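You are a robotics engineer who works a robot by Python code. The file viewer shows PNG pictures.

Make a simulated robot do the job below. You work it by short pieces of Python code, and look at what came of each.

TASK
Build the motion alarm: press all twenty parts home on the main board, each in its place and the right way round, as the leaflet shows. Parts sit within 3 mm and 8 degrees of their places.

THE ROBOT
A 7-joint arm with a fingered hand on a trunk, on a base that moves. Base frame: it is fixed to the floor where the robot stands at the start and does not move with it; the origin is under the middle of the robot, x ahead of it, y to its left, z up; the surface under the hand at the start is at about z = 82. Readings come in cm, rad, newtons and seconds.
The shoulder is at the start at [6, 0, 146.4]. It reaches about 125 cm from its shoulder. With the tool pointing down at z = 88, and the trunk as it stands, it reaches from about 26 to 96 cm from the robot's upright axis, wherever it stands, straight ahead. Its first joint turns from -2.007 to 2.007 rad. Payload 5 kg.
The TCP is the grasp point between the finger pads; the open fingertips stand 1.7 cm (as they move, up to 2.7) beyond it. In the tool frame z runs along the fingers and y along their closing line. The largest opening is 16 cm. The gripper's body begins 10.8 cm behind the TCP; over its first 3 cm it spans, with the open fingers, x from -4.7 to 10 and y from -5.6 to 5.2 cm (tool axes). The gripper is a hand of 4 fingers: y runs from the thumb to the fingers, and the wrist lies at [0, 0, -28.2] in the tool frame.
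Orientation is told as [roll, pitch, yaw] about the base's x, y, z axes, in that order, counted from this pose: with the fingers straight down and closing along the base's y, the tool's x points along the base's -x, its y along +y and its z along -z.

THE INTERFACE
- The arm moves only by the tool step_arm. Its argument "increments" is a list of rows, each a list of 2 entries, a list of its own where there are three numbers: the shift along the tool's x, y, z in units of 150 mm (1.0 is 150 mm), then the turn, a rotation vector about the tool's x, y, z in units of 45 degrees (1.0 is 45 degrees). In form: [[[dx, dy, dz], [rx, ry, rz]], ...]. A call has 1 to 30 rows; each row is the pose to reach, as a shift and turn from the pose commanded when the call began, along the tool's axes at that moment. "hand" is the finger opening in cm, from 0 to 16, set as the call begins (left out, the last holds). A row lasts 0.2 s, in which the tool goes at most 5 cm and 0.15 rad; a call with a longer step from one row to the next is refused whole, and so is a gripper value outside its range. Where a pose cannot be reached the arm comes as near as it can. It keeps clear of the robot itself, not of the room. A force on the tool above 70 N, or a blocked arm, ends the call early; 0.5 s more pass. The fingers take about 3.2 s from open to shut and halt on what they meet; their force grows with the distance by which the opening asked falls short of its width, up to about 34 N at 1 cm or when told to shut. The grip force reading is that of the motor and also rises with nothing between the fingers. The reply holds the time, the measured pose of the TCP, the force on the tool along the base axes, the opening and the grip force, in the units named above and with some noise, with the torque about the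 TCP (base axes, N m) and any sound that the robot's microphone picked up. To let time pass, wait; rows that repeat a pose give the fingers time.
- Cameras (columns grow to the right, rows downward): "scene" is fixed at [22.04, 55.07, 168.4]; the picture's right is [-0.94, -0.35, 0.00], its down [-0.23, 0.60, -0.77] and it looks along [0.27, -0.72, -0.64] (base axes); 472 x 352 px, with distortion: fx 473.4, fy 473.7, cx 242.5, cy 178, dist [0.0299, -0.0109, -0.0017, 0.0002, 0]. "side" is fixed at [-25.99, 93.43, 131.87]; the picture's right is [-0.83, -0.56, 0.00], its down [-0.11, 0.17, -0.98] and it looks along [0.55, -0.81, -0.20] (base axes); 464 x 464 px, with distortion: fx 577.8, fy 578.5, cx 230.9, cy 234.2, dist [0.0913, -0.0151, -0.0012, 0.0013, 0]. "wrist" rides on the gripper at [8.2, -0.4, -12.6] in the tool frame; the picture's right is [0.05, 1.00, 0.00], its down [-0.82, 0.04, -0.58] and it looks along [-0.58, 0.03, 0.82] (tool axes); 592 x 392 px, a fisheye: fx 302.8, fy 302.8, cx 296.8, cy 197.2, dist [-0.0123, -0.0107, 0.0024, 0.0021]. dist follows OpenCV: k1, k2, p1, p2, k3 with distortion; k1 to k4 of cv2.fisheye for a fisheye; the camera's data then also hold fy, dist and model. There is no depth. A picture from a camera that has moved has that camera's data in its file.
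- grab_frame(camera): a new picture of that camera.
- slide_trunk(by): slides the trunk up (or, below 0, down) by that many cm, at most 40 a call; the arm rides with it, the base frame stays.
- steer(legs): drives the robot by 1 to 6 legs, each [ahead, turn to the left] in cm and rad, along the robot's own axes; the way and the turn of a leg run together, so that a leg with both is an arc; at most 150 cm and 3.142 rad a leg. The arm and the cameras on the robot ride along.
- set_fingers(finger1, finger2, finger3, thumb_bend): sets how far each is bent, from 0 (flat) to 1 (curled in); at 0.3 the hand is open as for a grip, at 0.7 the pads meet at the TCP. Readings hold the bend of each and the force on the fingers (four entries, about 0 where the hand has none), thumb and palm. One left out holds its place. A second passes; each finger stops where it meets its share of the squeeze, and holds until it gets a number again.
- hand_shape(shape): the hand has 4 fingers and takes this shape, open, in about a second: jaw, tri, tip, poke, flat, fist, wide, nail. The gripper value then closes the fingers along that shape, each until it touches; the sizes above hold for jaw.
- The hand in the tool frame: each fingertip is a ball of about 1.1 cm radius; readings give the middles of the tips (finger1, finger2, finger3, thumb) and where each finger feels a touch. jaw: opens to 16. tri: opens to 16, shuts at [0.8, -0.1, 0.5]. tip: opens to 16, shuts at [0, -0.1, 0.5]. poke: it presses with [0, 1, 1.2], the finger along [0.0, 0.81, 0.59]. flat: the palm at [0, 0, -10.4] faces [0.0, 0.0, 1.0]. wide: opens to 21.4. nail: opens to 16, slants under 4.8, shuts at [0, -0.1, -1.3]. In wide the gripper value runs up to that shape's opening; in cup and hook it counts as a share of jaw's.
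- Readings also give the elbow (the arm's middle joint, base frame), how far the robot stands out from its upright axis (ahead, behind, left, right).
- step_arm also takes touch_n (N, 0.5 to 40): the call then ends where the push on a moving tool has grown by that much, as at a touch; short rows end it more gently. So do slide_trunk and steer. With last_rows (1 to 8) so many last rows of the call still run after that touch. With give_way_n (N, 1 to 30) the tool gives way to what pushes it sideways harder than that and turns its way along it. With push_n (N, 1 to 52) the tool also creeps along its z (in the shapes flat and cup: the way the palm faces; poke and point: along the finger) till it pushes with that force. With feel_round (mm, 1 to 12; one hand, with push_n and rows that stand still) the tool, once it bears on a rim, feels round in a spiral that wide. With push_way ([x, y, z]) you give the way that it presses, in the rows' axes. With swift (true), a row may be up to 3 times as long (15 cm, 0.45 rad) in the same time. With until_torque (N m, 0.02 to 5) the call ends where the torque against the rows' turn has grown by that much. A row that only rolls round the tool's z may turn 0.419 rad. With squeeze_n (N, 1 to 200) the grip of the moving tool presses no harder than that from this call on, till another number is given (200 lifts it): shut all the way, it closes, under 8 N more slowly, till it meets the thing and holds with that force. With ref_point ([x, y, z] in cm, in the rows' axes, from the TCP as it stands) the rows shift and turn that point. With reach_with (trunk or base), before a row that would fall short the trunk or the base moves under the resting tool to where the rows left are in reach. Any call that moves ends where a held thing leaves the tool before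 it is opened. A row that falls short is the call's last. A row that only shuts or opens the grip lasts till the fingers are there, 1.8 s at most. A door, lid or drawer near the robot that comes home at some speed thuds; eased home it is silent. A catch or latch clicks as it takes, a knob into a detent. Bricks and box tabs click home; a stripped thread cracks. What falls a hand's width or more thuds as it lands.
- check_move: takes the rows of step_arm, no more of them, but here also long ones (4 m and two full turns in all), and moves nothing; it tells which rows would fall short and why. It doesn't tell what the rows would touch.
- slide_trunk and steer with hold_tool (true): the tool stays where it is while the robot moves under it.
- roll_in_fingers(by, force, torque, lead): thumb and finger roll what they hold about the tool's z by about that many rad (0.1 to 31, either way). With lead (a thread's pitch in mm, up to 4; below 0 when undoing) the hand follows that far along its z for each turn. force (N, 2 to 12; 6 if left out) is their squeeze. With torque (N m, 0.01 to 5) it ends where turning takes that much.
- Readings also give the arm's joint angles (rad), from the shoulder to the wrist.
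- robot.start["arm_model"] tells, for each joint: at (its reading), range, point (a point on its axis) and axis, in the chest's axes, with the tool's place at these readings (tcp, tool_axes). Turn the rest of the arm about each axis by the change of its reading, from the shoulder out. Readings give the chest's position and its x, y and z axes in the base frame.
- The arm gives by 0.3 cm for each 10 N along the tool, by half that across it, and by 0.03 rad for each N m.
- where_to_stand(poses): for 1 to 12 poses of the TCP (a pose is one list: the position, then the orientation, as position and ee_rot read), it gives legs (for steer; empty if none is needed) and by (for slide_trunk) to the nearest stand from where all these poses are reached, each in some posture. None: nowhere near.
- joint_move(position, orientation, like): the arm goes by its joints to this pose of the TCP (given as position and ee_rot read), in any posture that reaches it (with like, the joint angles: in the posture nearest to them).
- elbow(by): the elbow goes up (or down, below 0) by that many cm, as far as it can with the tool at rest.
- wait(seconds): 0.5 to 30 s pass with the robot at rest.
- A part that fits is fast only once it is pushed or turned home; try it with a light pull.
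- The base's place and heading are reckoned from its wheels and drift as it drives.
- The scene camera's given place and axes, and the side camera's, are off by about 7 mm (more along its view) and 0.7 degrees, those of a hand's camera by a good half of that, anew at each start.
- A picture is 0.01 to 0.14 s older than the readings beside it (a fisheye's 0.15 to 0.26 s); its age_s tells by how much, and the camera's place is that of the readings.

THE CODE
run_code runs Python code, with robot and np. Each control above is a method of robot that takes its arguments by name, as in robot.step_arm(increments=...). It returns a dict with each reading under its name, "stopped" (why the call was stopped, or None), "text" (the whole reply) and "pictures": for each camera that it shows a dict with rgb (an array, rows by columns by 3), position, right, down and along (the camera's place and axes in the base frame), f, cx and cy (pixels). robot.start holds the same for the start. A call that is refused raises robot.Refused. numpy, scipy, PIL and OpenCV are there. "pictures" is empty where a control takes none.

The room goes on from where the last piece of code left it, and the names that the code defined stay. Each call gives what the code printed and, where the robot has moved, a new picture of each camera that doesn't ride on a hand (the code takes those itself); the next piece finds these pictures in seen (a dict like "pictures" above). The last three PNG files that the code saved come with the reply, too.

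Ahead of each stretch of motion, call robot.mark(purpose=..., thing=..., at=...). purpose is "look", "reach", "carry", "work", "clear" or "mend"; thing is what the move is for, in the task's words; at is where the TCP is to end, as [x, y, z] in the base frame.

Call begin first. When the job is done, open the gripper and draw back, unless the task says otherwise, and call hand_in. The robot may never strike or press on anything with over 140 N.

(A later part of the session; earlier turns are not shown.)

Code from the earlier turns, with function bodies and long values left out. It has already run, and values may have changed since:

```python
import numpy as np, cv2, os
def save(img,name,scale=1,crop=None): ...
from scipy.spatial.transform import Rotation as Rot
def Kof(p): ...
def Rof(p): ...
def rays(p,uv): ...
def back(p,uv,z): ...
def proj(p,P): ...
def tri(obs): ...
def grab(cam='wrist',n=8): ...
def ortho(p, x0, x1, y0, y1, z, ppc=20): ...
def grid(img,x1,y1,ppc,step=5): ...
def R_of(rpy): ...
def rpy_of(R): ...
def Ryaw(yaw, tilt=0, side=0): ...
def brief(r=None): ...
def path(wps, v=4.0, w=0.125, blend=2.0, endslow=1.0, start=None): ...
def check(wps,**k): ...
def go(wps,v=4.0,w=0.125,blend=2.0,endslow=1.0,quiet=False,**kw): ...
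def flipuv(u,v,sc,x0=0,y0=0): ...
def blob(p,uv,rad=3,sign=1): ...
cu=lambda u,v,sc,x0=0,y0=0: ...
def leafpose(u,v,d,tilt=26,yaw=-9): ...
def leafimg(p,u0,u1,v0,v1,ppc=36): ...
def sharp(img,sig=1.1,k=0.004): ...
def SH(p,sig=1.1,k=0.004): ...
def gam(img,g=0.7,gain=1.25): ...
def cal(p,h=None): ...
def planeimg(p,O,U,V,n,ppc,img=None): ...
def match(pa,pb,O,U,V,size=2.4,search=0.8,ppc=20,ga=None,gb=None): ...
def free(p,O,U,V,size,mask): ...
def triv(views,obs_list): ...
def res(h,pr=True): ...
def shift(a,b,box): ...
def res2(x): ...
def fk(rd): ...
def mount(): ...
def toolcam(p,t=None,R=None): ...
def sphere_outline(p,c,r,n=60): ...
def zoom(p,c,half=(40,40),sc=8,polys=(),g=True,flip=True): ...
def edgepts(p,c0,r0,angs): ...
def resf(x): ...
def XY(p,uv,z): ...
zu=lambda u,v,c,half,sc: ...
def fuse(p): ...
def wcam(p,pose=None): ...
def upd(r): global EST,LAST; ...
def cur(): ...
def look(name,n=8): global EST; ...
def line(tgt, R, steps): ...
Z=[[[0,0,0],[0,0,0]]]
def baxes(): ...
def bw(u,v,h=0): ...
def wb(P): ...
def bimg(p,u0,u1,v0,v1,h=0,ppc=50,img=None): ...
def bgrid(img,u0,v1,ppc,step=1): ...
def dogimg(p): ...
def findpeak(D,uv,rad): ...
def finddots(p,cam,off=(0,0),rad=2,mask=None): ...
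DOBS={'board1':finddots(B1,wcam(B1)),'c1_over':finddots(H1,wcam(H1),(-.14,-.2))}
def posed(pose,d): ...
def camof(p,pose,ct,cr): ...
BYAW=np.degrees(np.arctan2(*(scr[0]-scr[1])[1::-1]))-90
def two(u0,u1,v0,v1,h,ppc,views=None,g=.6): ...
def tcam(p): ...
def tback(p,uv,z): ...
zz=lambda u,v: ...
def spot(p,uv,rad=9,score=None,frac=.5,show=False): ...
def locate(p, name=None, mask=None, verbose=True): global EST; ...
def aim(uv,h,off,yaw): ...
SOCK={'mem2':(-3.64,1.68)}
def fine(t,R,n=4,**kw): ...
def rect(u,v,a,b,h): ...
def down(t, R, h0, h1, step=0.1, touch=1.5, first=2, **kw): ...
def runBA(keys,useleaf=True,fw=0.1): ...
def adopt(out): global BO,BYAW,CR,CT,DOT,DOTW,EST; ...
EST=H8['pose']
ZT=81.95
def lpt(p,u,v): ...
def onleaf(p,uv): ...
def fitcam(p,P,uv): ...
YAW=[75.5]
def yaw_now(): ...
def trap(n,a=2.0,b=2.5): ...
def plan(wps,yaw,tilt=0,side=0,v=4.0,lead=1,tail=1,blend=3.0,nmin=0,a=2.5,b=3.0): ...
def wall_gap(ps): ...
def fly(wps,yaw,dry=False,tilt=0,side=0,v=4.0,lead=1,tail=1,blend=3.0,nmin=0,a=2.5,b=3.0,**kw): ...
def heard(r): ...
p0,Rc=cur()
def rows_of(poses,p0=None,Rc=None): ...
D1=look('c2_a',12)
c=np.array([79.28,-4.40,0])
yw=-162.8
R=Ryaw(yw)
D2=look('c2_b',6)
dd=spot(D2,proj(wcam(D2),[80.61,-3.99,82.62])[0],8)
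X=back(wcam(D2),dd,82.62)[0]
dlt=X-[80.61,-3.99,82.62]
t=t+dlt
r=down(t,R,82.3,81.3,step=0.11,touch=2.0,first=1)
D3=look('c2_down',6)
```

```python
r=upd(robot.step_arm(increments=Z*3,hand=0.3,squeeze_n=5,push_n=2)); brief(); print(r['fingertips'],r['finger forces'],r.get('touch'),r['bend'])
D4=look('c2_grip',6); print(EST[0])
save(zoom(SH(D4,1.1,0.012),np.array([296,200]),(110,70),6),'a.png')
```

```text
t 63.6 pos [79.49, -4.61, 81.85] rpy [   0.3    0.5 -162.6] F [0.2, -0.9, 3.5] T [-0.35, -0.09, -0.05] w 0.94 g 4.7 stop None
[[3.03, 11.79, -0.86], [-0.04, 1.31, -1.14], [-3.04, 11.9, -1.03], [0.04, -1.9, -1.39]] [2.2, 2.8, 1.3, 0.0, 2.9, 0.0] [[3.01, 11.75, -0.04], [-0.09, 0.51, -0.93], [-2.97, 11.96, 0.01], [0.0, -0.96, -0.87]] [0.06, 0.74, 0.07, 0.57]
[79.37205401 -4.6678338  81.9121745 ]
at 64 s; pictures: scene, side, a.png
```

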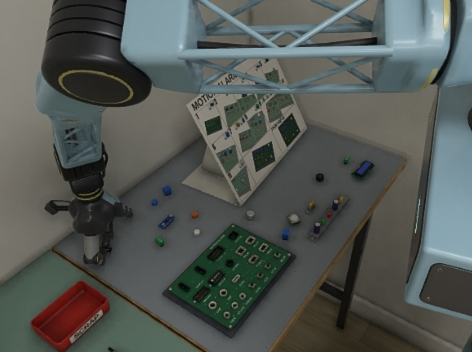

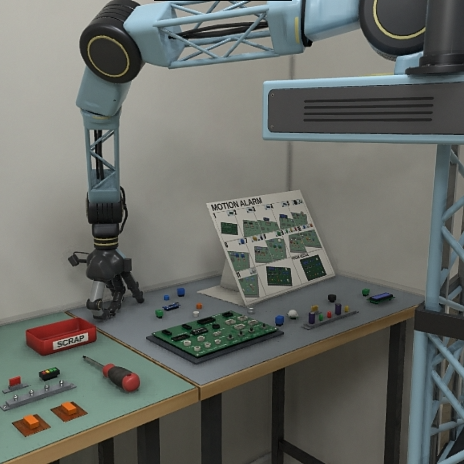

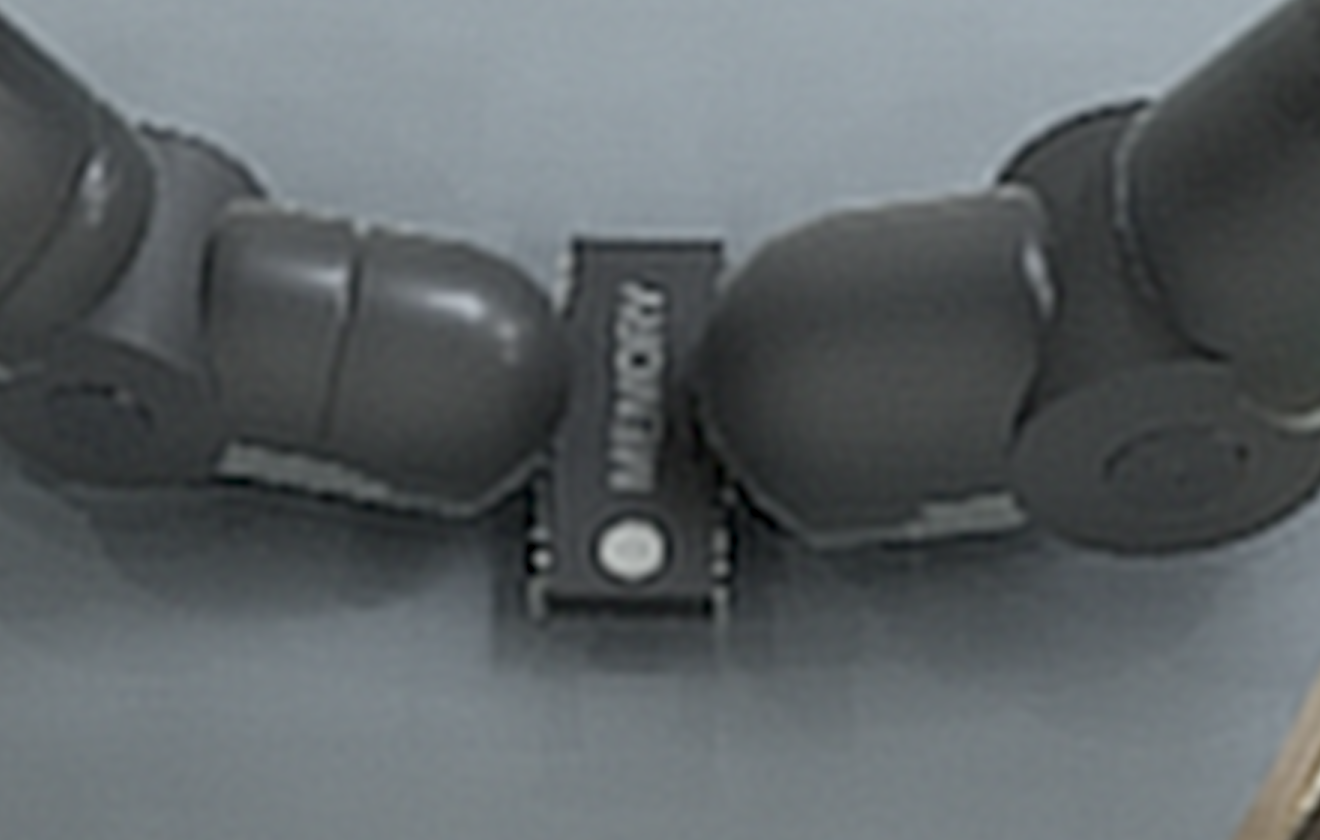

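```python
p0,Rc=cur(); yw=BYAW-90
t,R=aim(SOCK['mem1'],1.9,(0.0,-0.25),yw)
robot.mark(purpose='carry',thing='second memory chip',at=[t[0],t[1],84.0])
r=fly([p0+[-.3,0,4.5],(72,-4,87.5),t+[3,0,1.8],t],yw,lead=5,tail=2,v=3.5,a=5,b=3.5,blend=2.0)
print(r['fingertips'],r['finger forces'],r.get('touch'),r['joint angles'])
D5=locate(look('c2_over',14),'c2_over'); print(wb(t))
save(gam(SH(D5,1.1,0.01)['rgb'][::-1,::-1],.8,1.1),'a.png',2.5)
save(np.hstack([zoom(SH(p,1.1,0.008),np.array([299,196]),(32,45),11) for p in(D4,D5)]),'b.png')
```

```text
16 rows; gaps back wall, side wall, leaflet [ 1.1 61.1 99. ] | every row is in reach
t 65.9 pos [69.9, -3.41, 87.45] rpy [-1.000e-01  5.000e-01 -1.491e+02] F [0.7, -0.6, -0.1] T [0.0, 0.03, 0.0] w 0.0 g 1.4 stop stopped in row 9: the held thing left the tool; the commanded pose is now the measured one
[[2.98, 12.13, -1.29], [-0.05, 0.79, -1.19], [-3.02, 12.35, -1.41], [-0.08, -1.3, -1.29]] [0.0, 0.0, 0.0, 0.0, 0.0, 0.0] None [-0.297, 1.321, -0.45, 1.66, 1.213, 0.471, 0.04]
located with 7 dots, err 0.29 shift [-0.22 -0.08  0.01] [ 0.0009 -0.0006  0.0012] tcp uvh [-9.8  19.41  3.68] rpy [-5.0000e-02  5.8000e-01 -1.4908e+02]
[-8.73  1.91  1.9 ]
at 66 s; pictures: scene, side, a.png, b.png
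```

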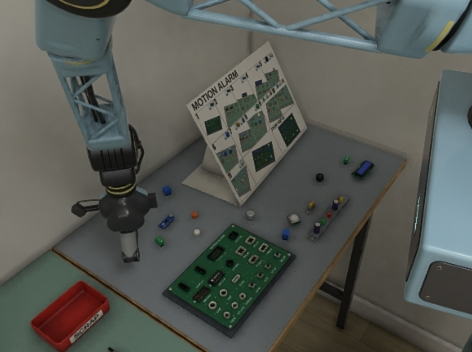

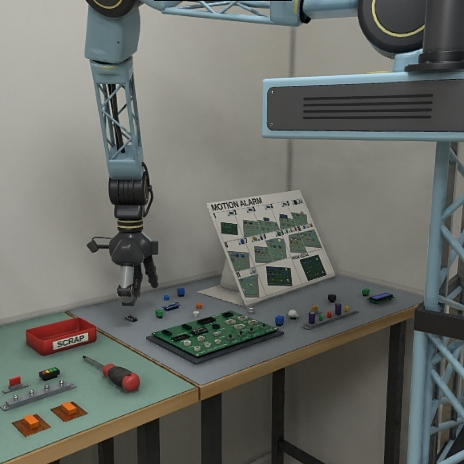

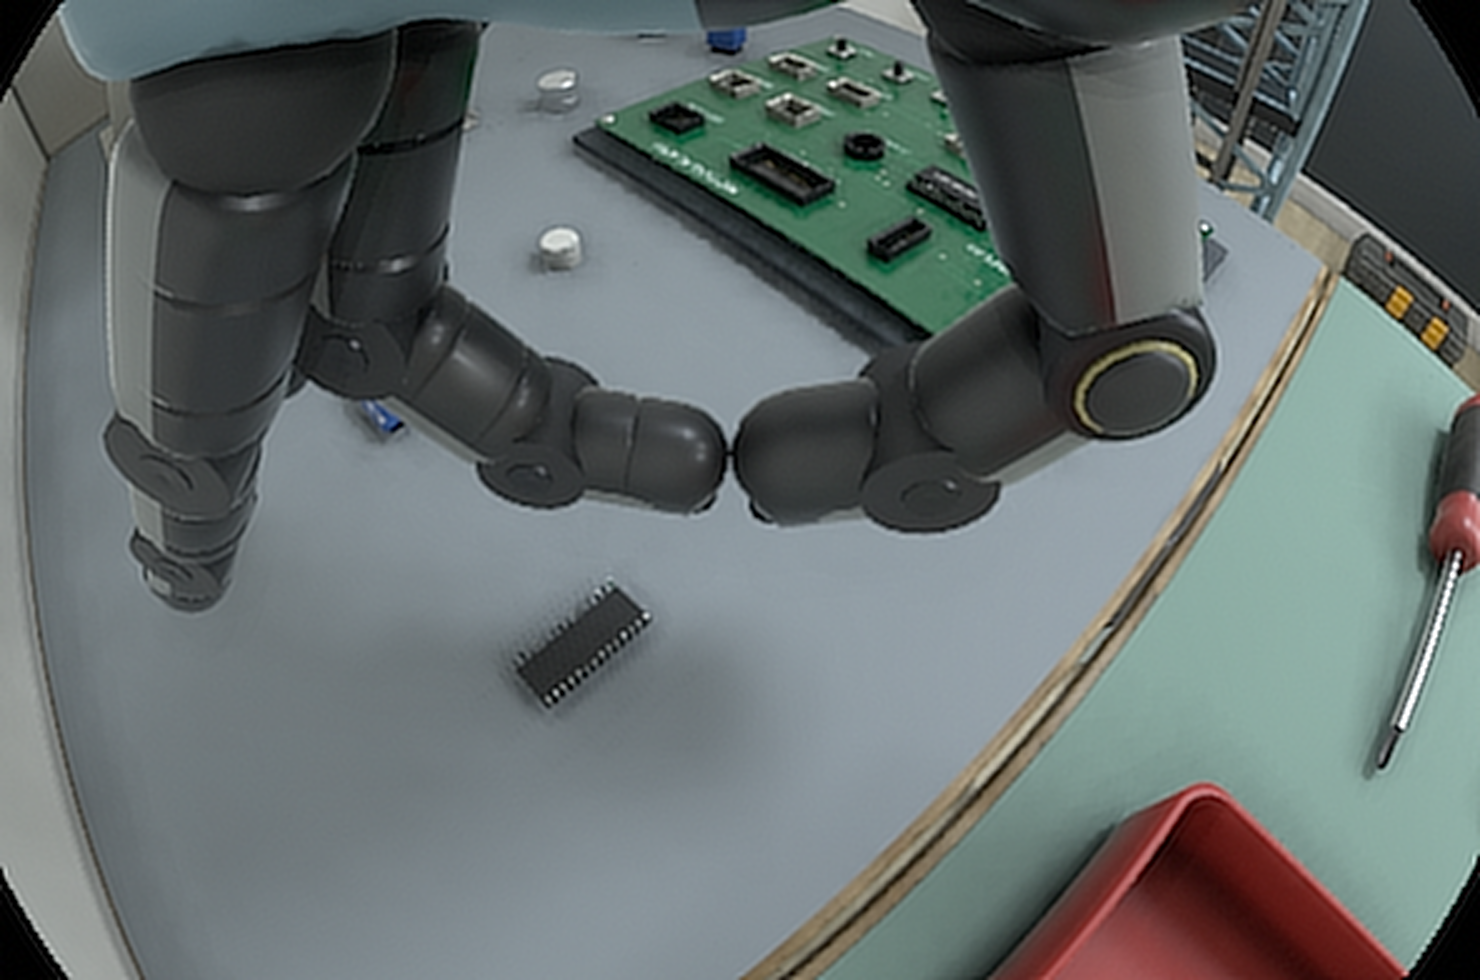

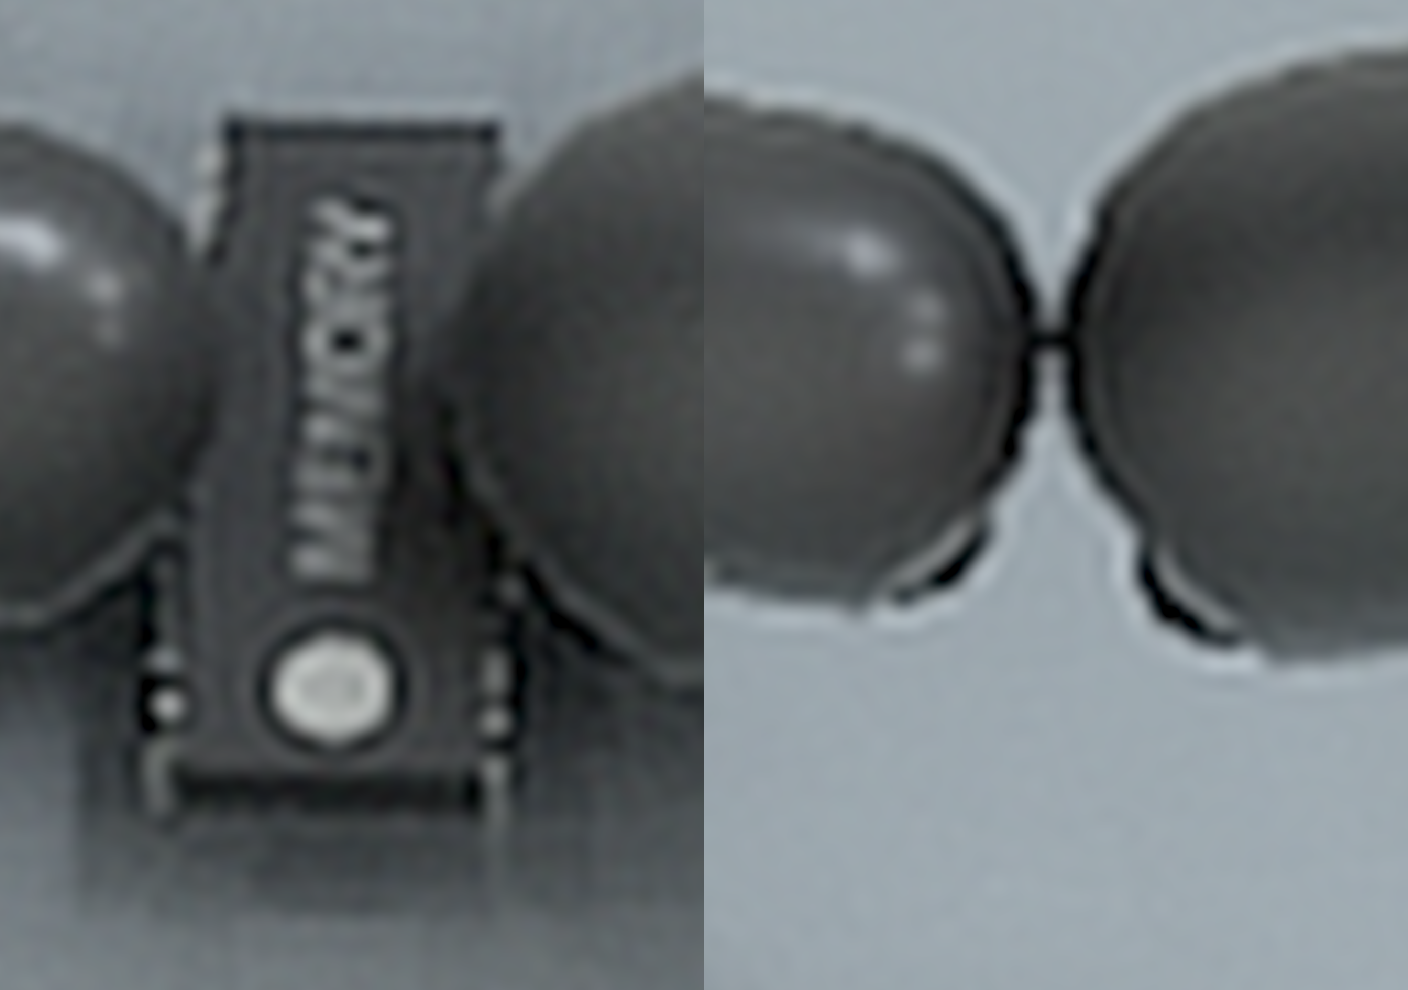

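```python
DOBS.pop('c2_over',None); D5=look('c2_fell',24); YAW[0]=-149.1
print(EST[0])
s5=SH(D5,1.15,0.004)
print(back(wcam(D5),flipuv(583,642,2.5),82.3))
save(grid(gam(ortho(wcam(s5),68,77,-11,0,82.25,100),.7,1.2),77,0,100,1),'a.png')
save(zoom(s5,np.array(flipuv(583,642,2.5)),(40,34),14),'b.png')
q=grab('side',24); save(zoom(SH(q,.7,0.01),np.array([131,319]),(16,12),36,flip=False),'c.png')
```

```text
[69.86472991 -3.55919629 87.44944231]
[[72.77689468 -5.9843394  82.3       ]]
at 66 s; pictures: a.png, b.png, c.png
```

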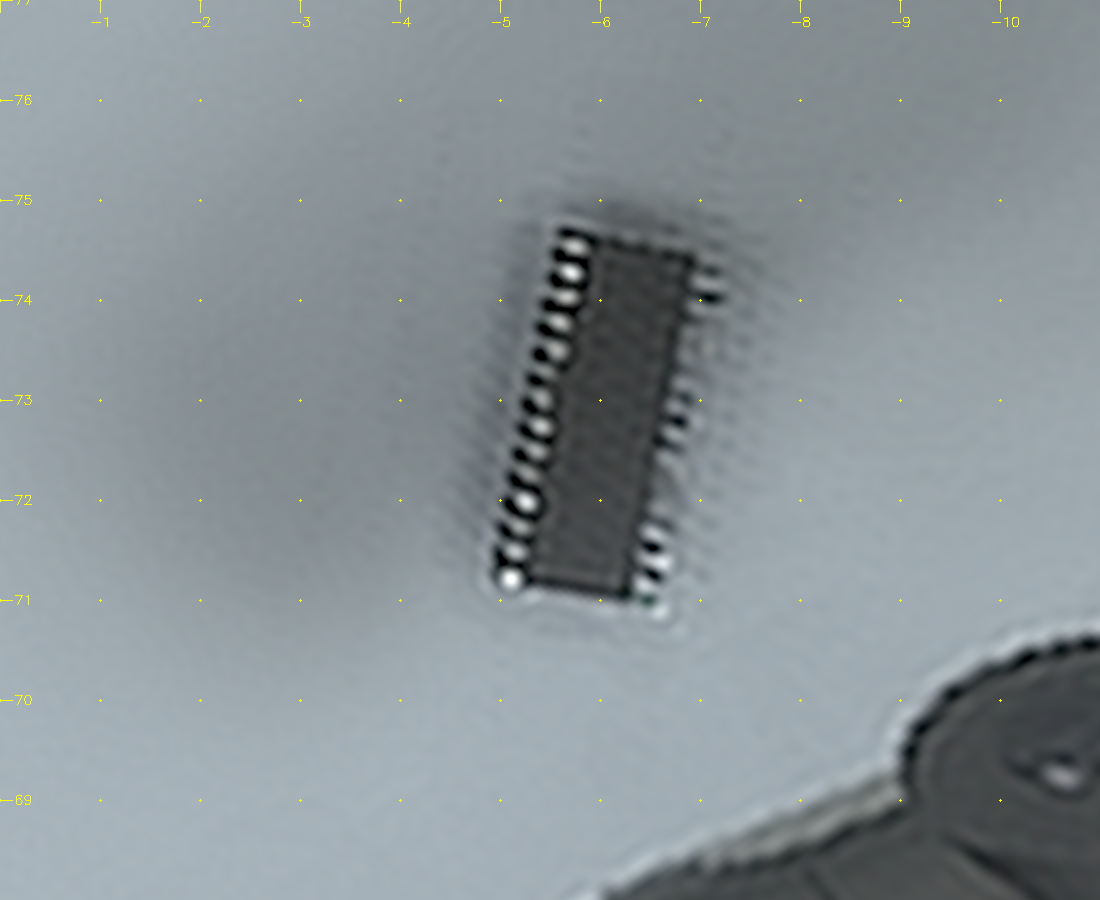

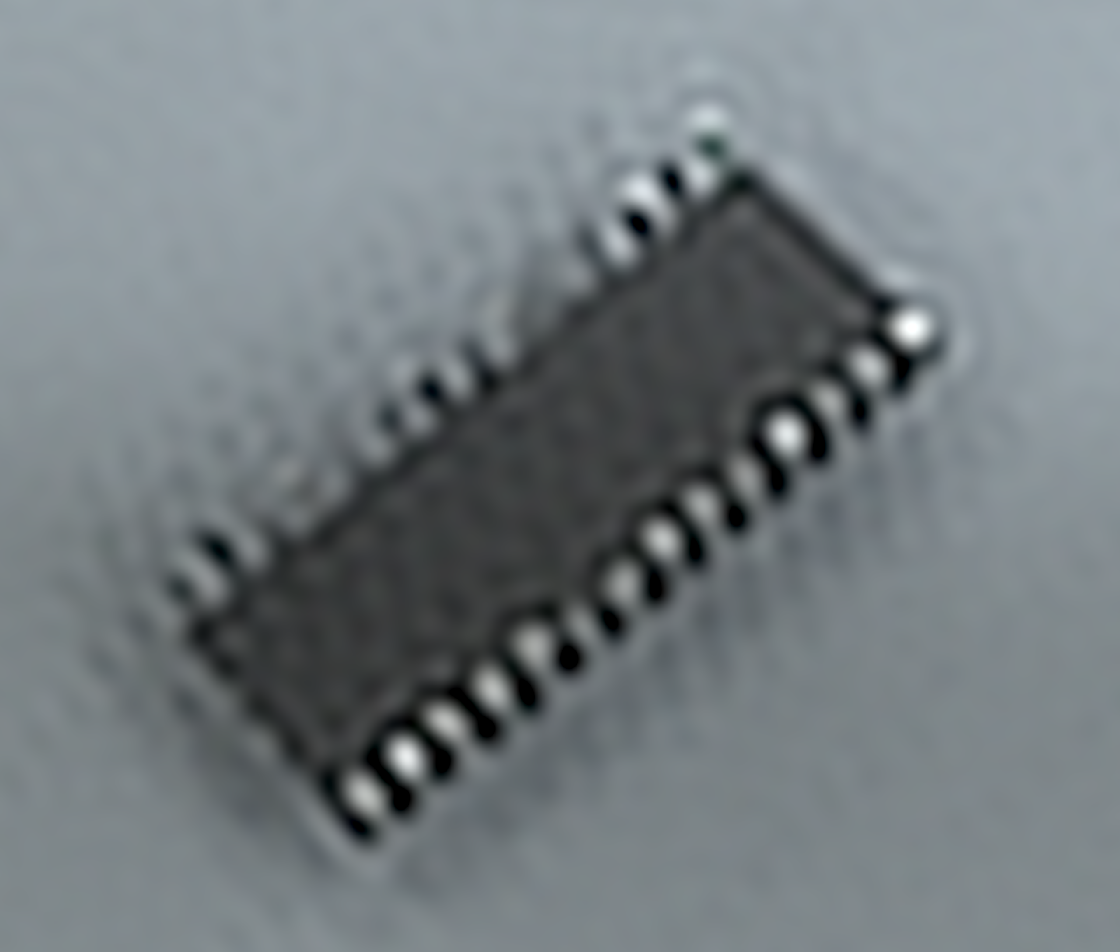

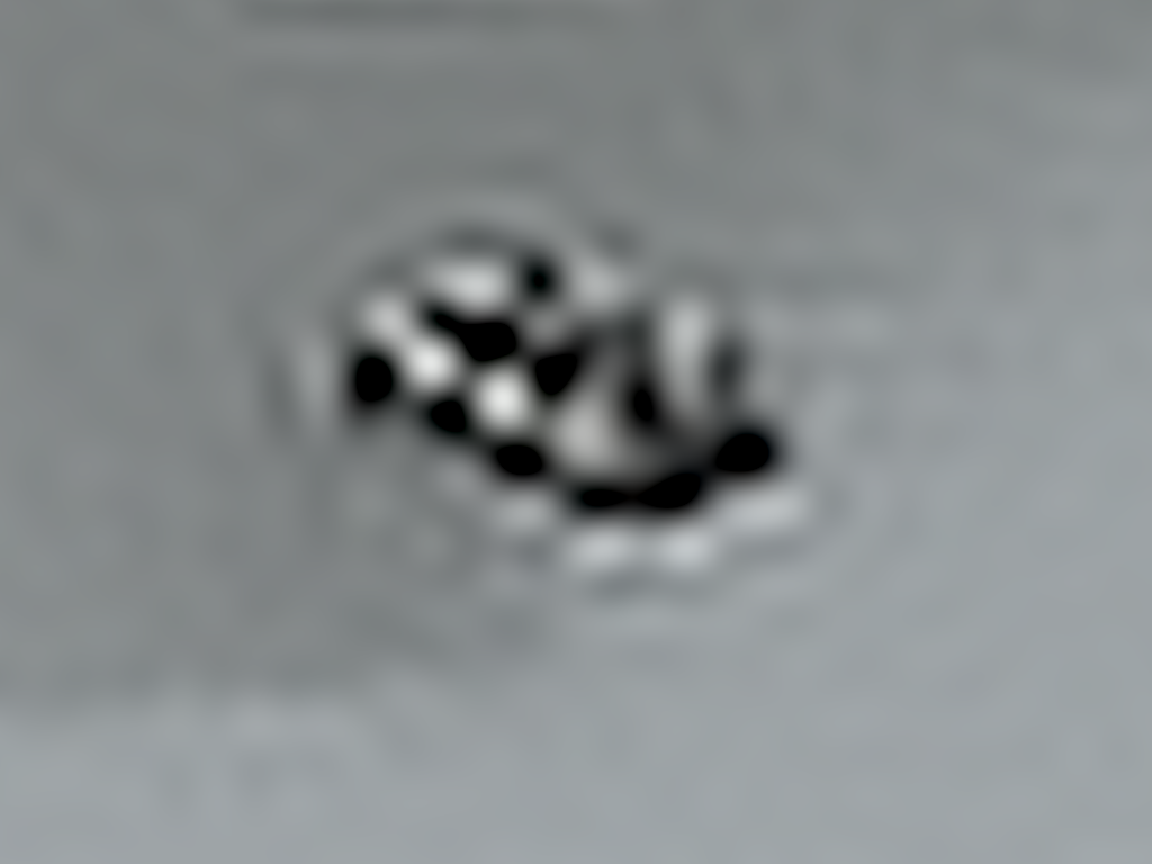

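```python
robot.mark(purpose='mend',thing='second memory chip',at=[72.0,-6.5,84.5])
r=upd(robot.hand_shape(shape='poke')); print(r['text'])
P1=look('poke',8)
save(gam(SH(P1,1.1,0.012)['rgb'][::-1,::-1],.8,1.1),'a.png',2.2)
q=grab('side',10); save(zoom(SH(q,.7,0.02),np.array([130,275]),(50,55),10,flip=False),'c.png')
```

```text
clock: 67.5
position: [69.87, -3.44, 87.36]
ee_rot: [0.001, 0.011, -2.601]
ft_force: [-0.5, 1.0, -0.2]
ft_torque: [0.02, 0.0, 0.02]
gripper_width: 0.0
grasp_force: 0.0
shape: poke
bend: [0.81, 0.79, 0.81, 0.35]
finger forces: [0.0, 0.0, 0.0, 0.0, 0.0, 0.1]
fingertips: [[2.93, 1.24, -3.71], [-0.02, 1.4, -3.35], [-3.0, 1.26, -3.78], [-0.03, 0.29, 0.44]]
joint angles: [-0.295, 1.321, -0.449, 1.66, 1.215, 0.468, 0.037]
elbow: [53.52, 12.39, 155.93]
trunk travel left (down, up): [-82.6, 16.4]
robot x, y, heading: [0.03, -0.16, 0.001]
stands out: [79.2, 31.0, 35.0, 35.0]
chest position: [0.01, -0.1, 147.4]
chest axes: [[1.0, 0.0, -0.0001], [0.0, 1.0, -0.0001], [0.0001, 0.0001, 1.0]]
at 67 s; pictures: scene, side, a.png, c.png
```

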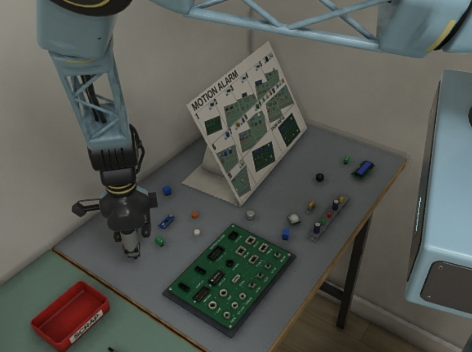

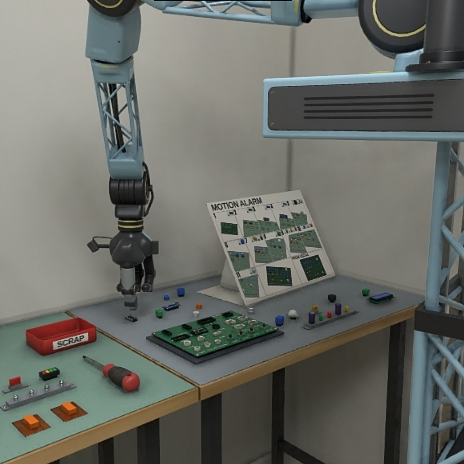

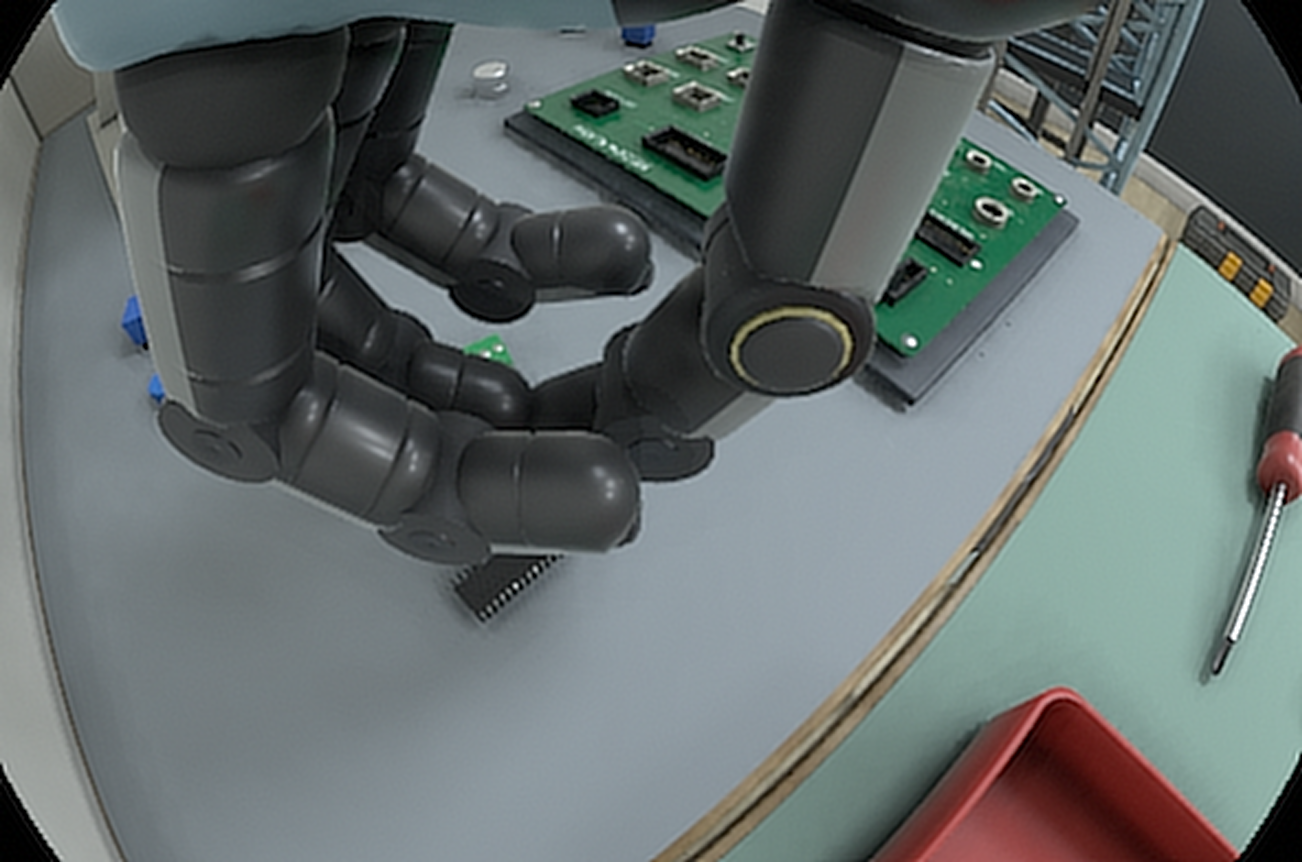

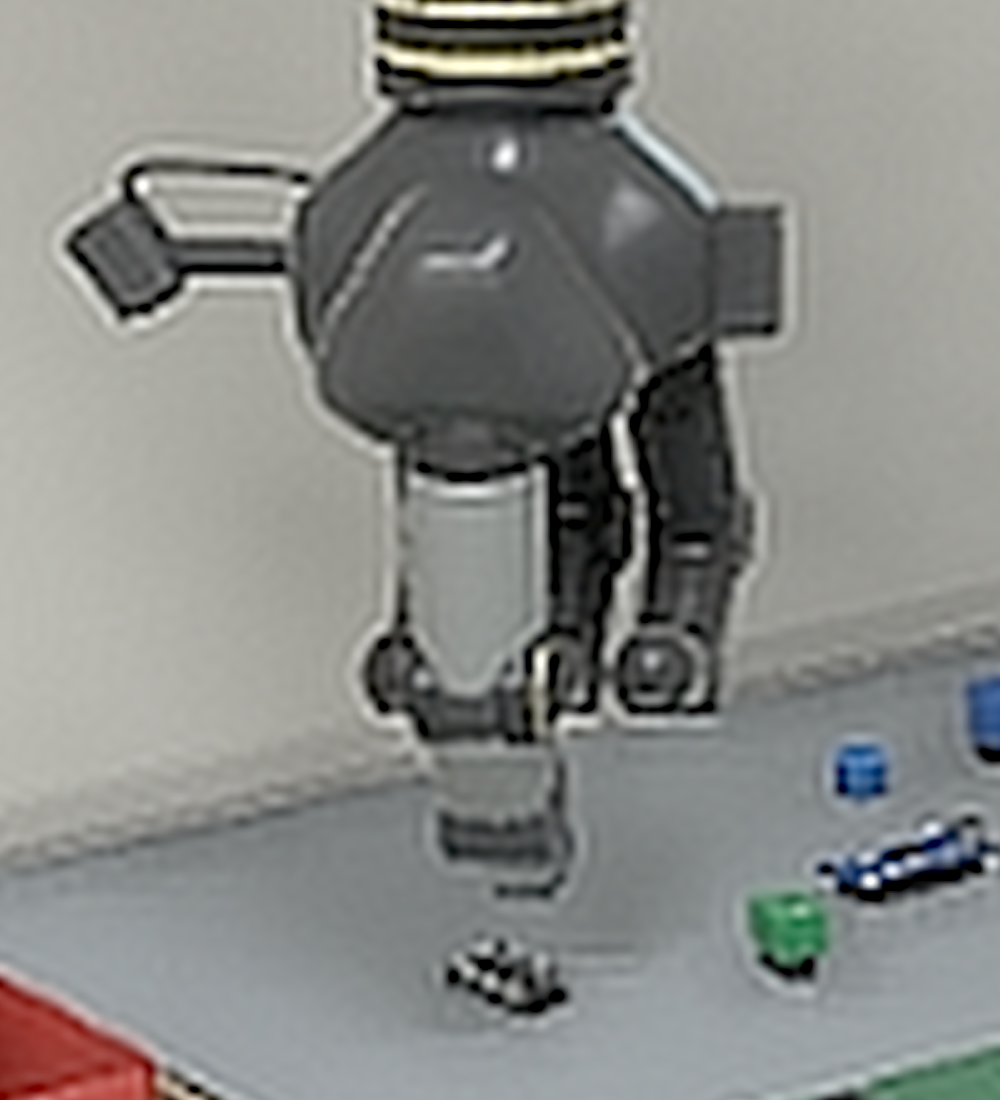

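```python
r=upd(robot.set_fingers(finger1=0.0,finger2=0.22,finger3=0.0,thumb_bend=0.85)); brief(); print(r['fingertips'],r['bend'])
yw=-100.1; R=Ryaw(yw); fw=-R[:,0]; cc=np.array([72.83,-5.97,0])
f2=np.array([0,10.1,0.2]); ball=cc+0.45*fw+[0,0,84.9]; t=ball-R@f2; print(t)
robot.mark(purpose='mend',thing='second memory chip',at=[t[0],t[1],84.0])
r=fly([t+[1,0,2],t],yw,lead=0,tail=2,v=2.0,blend=1.5); print(r['fingertips'],r['bend'])
P2=look('roll0',10)
save(gam(SH(P2,1.1,0.012)['rgb'][::-1,::-1],.8,1.1),'a.png',2.2)
save(grid(gam(ortho(wcam(SH(P2,1.1,.01)),68,77,-11,0,82.25,100),.7,1.2),77,0,100,1),'b.png')
```

```text
t 68.8 pos [69.86, -3.44, 87.35] rpy [ 1.00e-01  6.00e-01 -1.49e+02] F [0.2, 0.4, -0.1] T [0.02, -0.02, 0.01] w 3.89 g 0.1 stop None
[[3.01, 1.7, -3.18], [-0.02, 1.62, -2.88], [-3.0, 1.68, -3.17], [-0.02, -0.5, 0.75]] [0.77, 0.76, 0.77, 0.34]
[62.80760286 -4.6418225  85.1       ]
10 rows; gaps back wall, side wall, leaflet [ 8.5 62.1 99. ] | every row is in reach
t 71.3 pos [62.97, -4.72, 85.17] rpy [  -0.2   -0.1 -100. ] F [-0.7, 0.1, 0.7] T [0.04, -0.04, -0.03] w 4.5 g 0.1 stop None
[[2.91, 3.55, -2.21], [-0.05, 2.69, -2.1], [-3.0, 3.47, -2.23], [0.05, -0.74, 0.7]] [0.64, 0.7, 0.64, 0.34]
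at 71 s; pictures: scene, side, a.png, b.png
```

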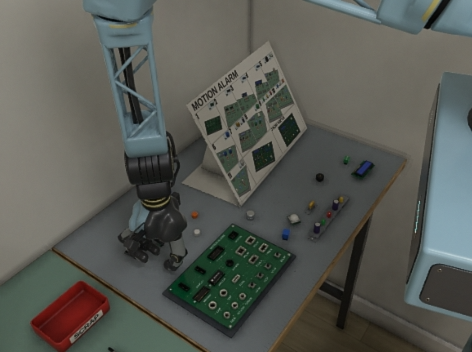

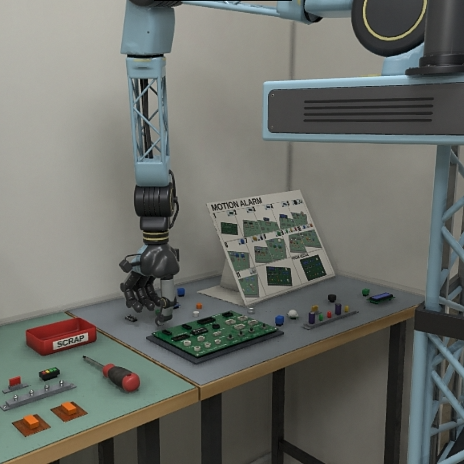

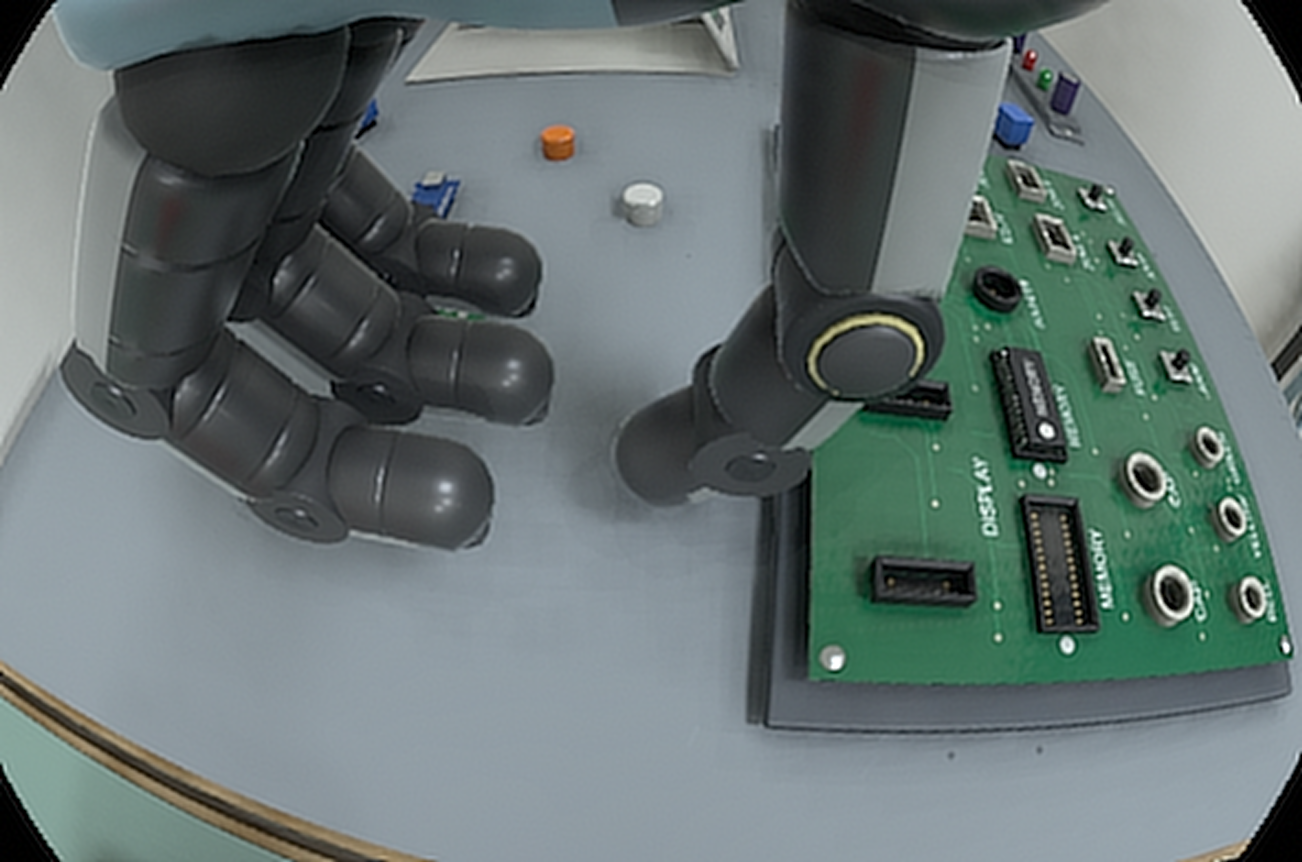

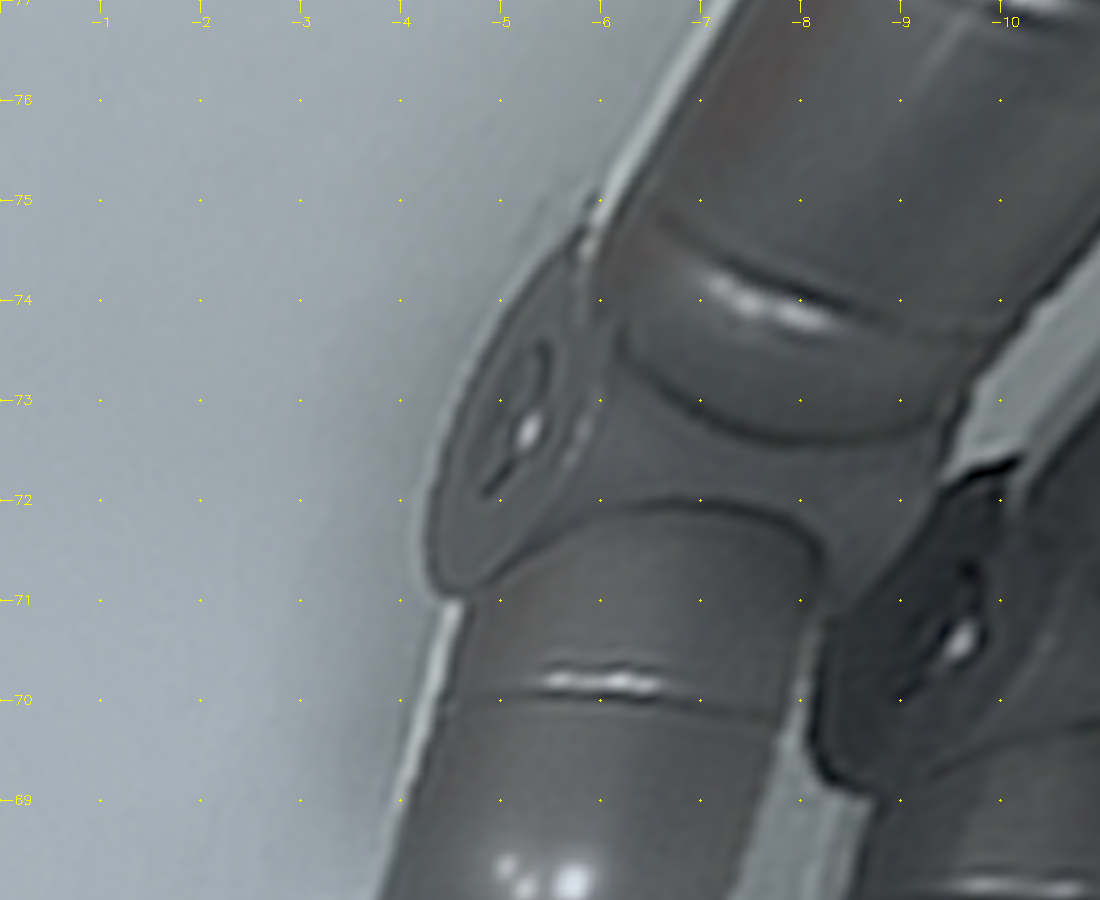

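```python
p0,Rc=cur()
r=upd(robot.step_arm(increments=rows_of([(p0+[0,0,0.4],Rc),(p0+[0,0,0.8],Rc)]),squeeze_n=200)); brief(); print(r['fingertips'],r['bend'])
r=upd(robot.set_fingers(finger1=0.0,finger2=0.22,finger3=0.0,thumb_bend=0.85)); brief(); print(r['fingertips'],r['bend'],r['finger forces'])
P2=look('roll0',8)
save(gam(SH(P2,1.1,0.012)['rgb'][::-1,::-1],.8,1.1),'a.png',2.2)
```

```text
t 72.2 pos [62.9, -4.82, 85.91] rpy [-2.000e-01  1.000e-01 -1.002e+02] F [0.7, 0.0, 0.3] T [0.0, 0.03, 0.01] w 3.95 g 0.1 stop None
[[3.08, 4.92, -1.24], [0.06, 3.61, -0.94], [-3.06, 4.89, -1.27], [-0.03, 0.5, -0.26]] [0.53, 0.61, 0.53, 0.72]
t 73.5 pos [62.88, -4.81, 85.89] rpy [  -0.2    0.2 -100. ] F [0.1, -0.2, 0.5] T [0.0, 0.01, -0.01] w 5.04 g 0.0 stop None
[[3.01, 7.1, -0.21], [0.02, 5.62, 0.27], [-3.0, 7.19, -0.14], [0.06, 1.5, -1.5]] [0.4, 0.47, 0.4, 0.85] [0.0, 0.0, 0.1, 0.0, 0.0, 0.0]
at 73 s; pictures: scene, side, a.png
```

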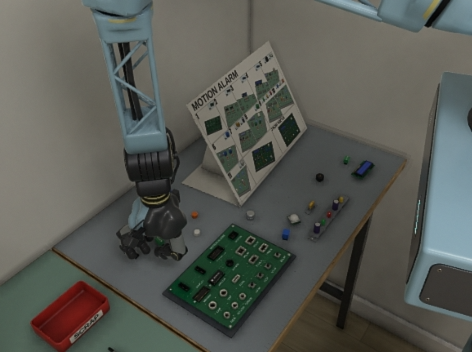

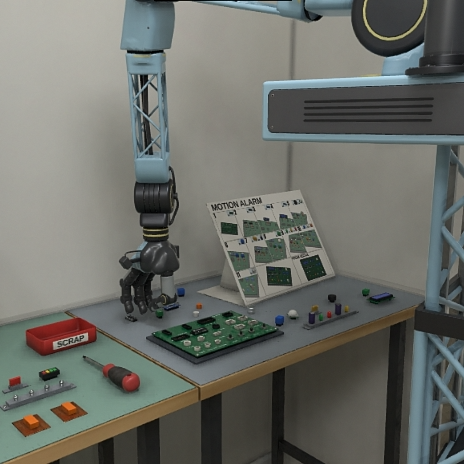

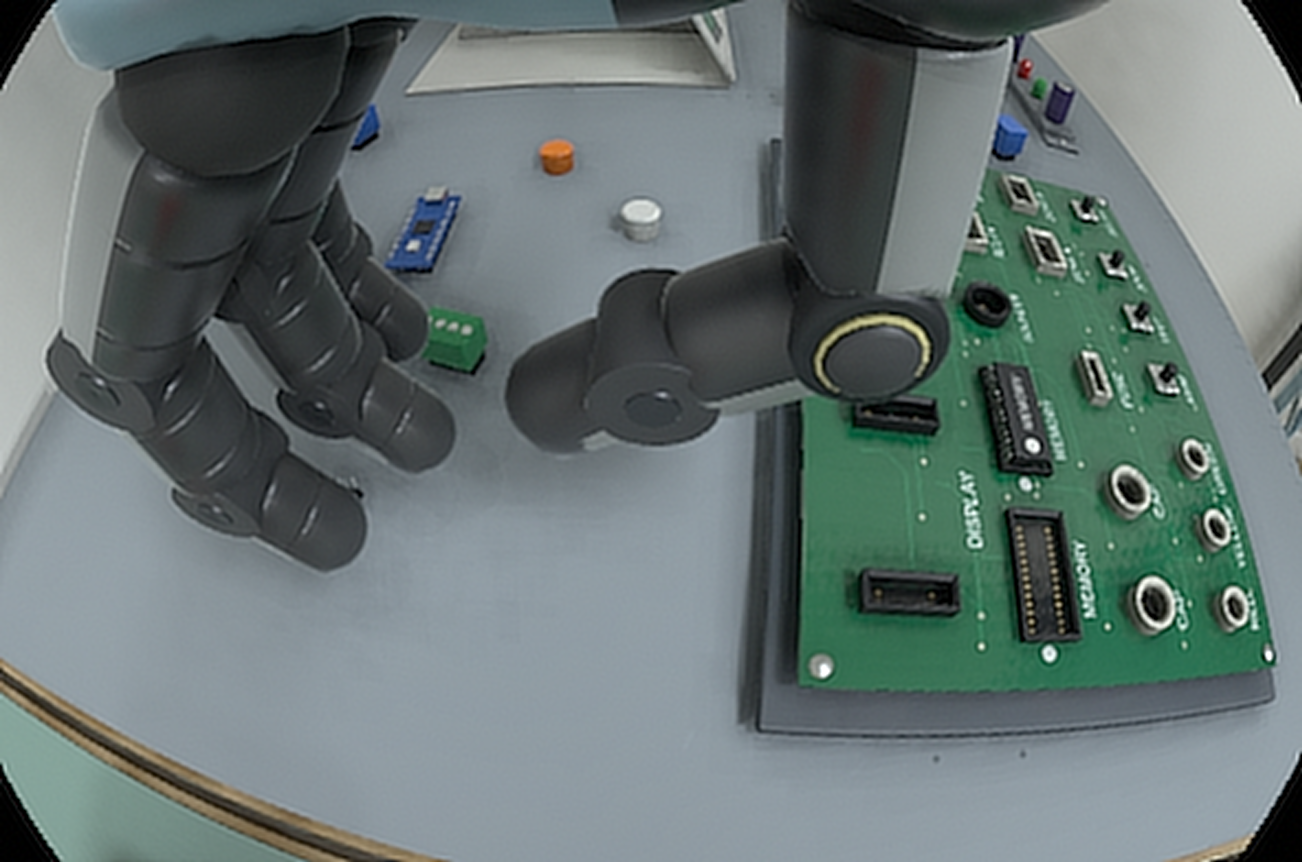

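```python
p0,Rc=cur(); t2=np.r_[t[:2],85.0]
r=upd(robot.step_arm(increments=rows_of([(p0+(t2-p0)*f,R) for f in np.arange(1,17)/16]))); brief(); print(r['fingertips'],r['bend'],r['finger forces'])
P2=look('roll0',10)
save(gam(SH(P2,1.1,0.012)['rgb'][::-1,::-1],.8,1.1),'a.png',2.2)
save(grid(gam(ortho(wcam(SH(P2,1.1,.01)),68,77,-11,0,82.25,100),.7,1.2),77,0,100,1),'b.png')
```

```text
t 77.1 pos [62.76, -4.58, 85.07] rpy [-1.000e-01 -3.000e-01 -1.001e+02] F [-0.7, 0.2, 0.1] T [0.0, 0.04, 0.0] w 9.85 g 0.1 stop None
[[2.94, 12.57, -1.56], [0.01, 10.05, 0.2], [-3.02, 12.64, -1.65], [-0.02, 1.75, -1.87]] [0.0, 0.22, 0.0, 0.87] [0.1, 0.0, 0.0, 0.1, 0.1, 0.0]
at 77 s; pictures: scene, side, a.png, b.png
```

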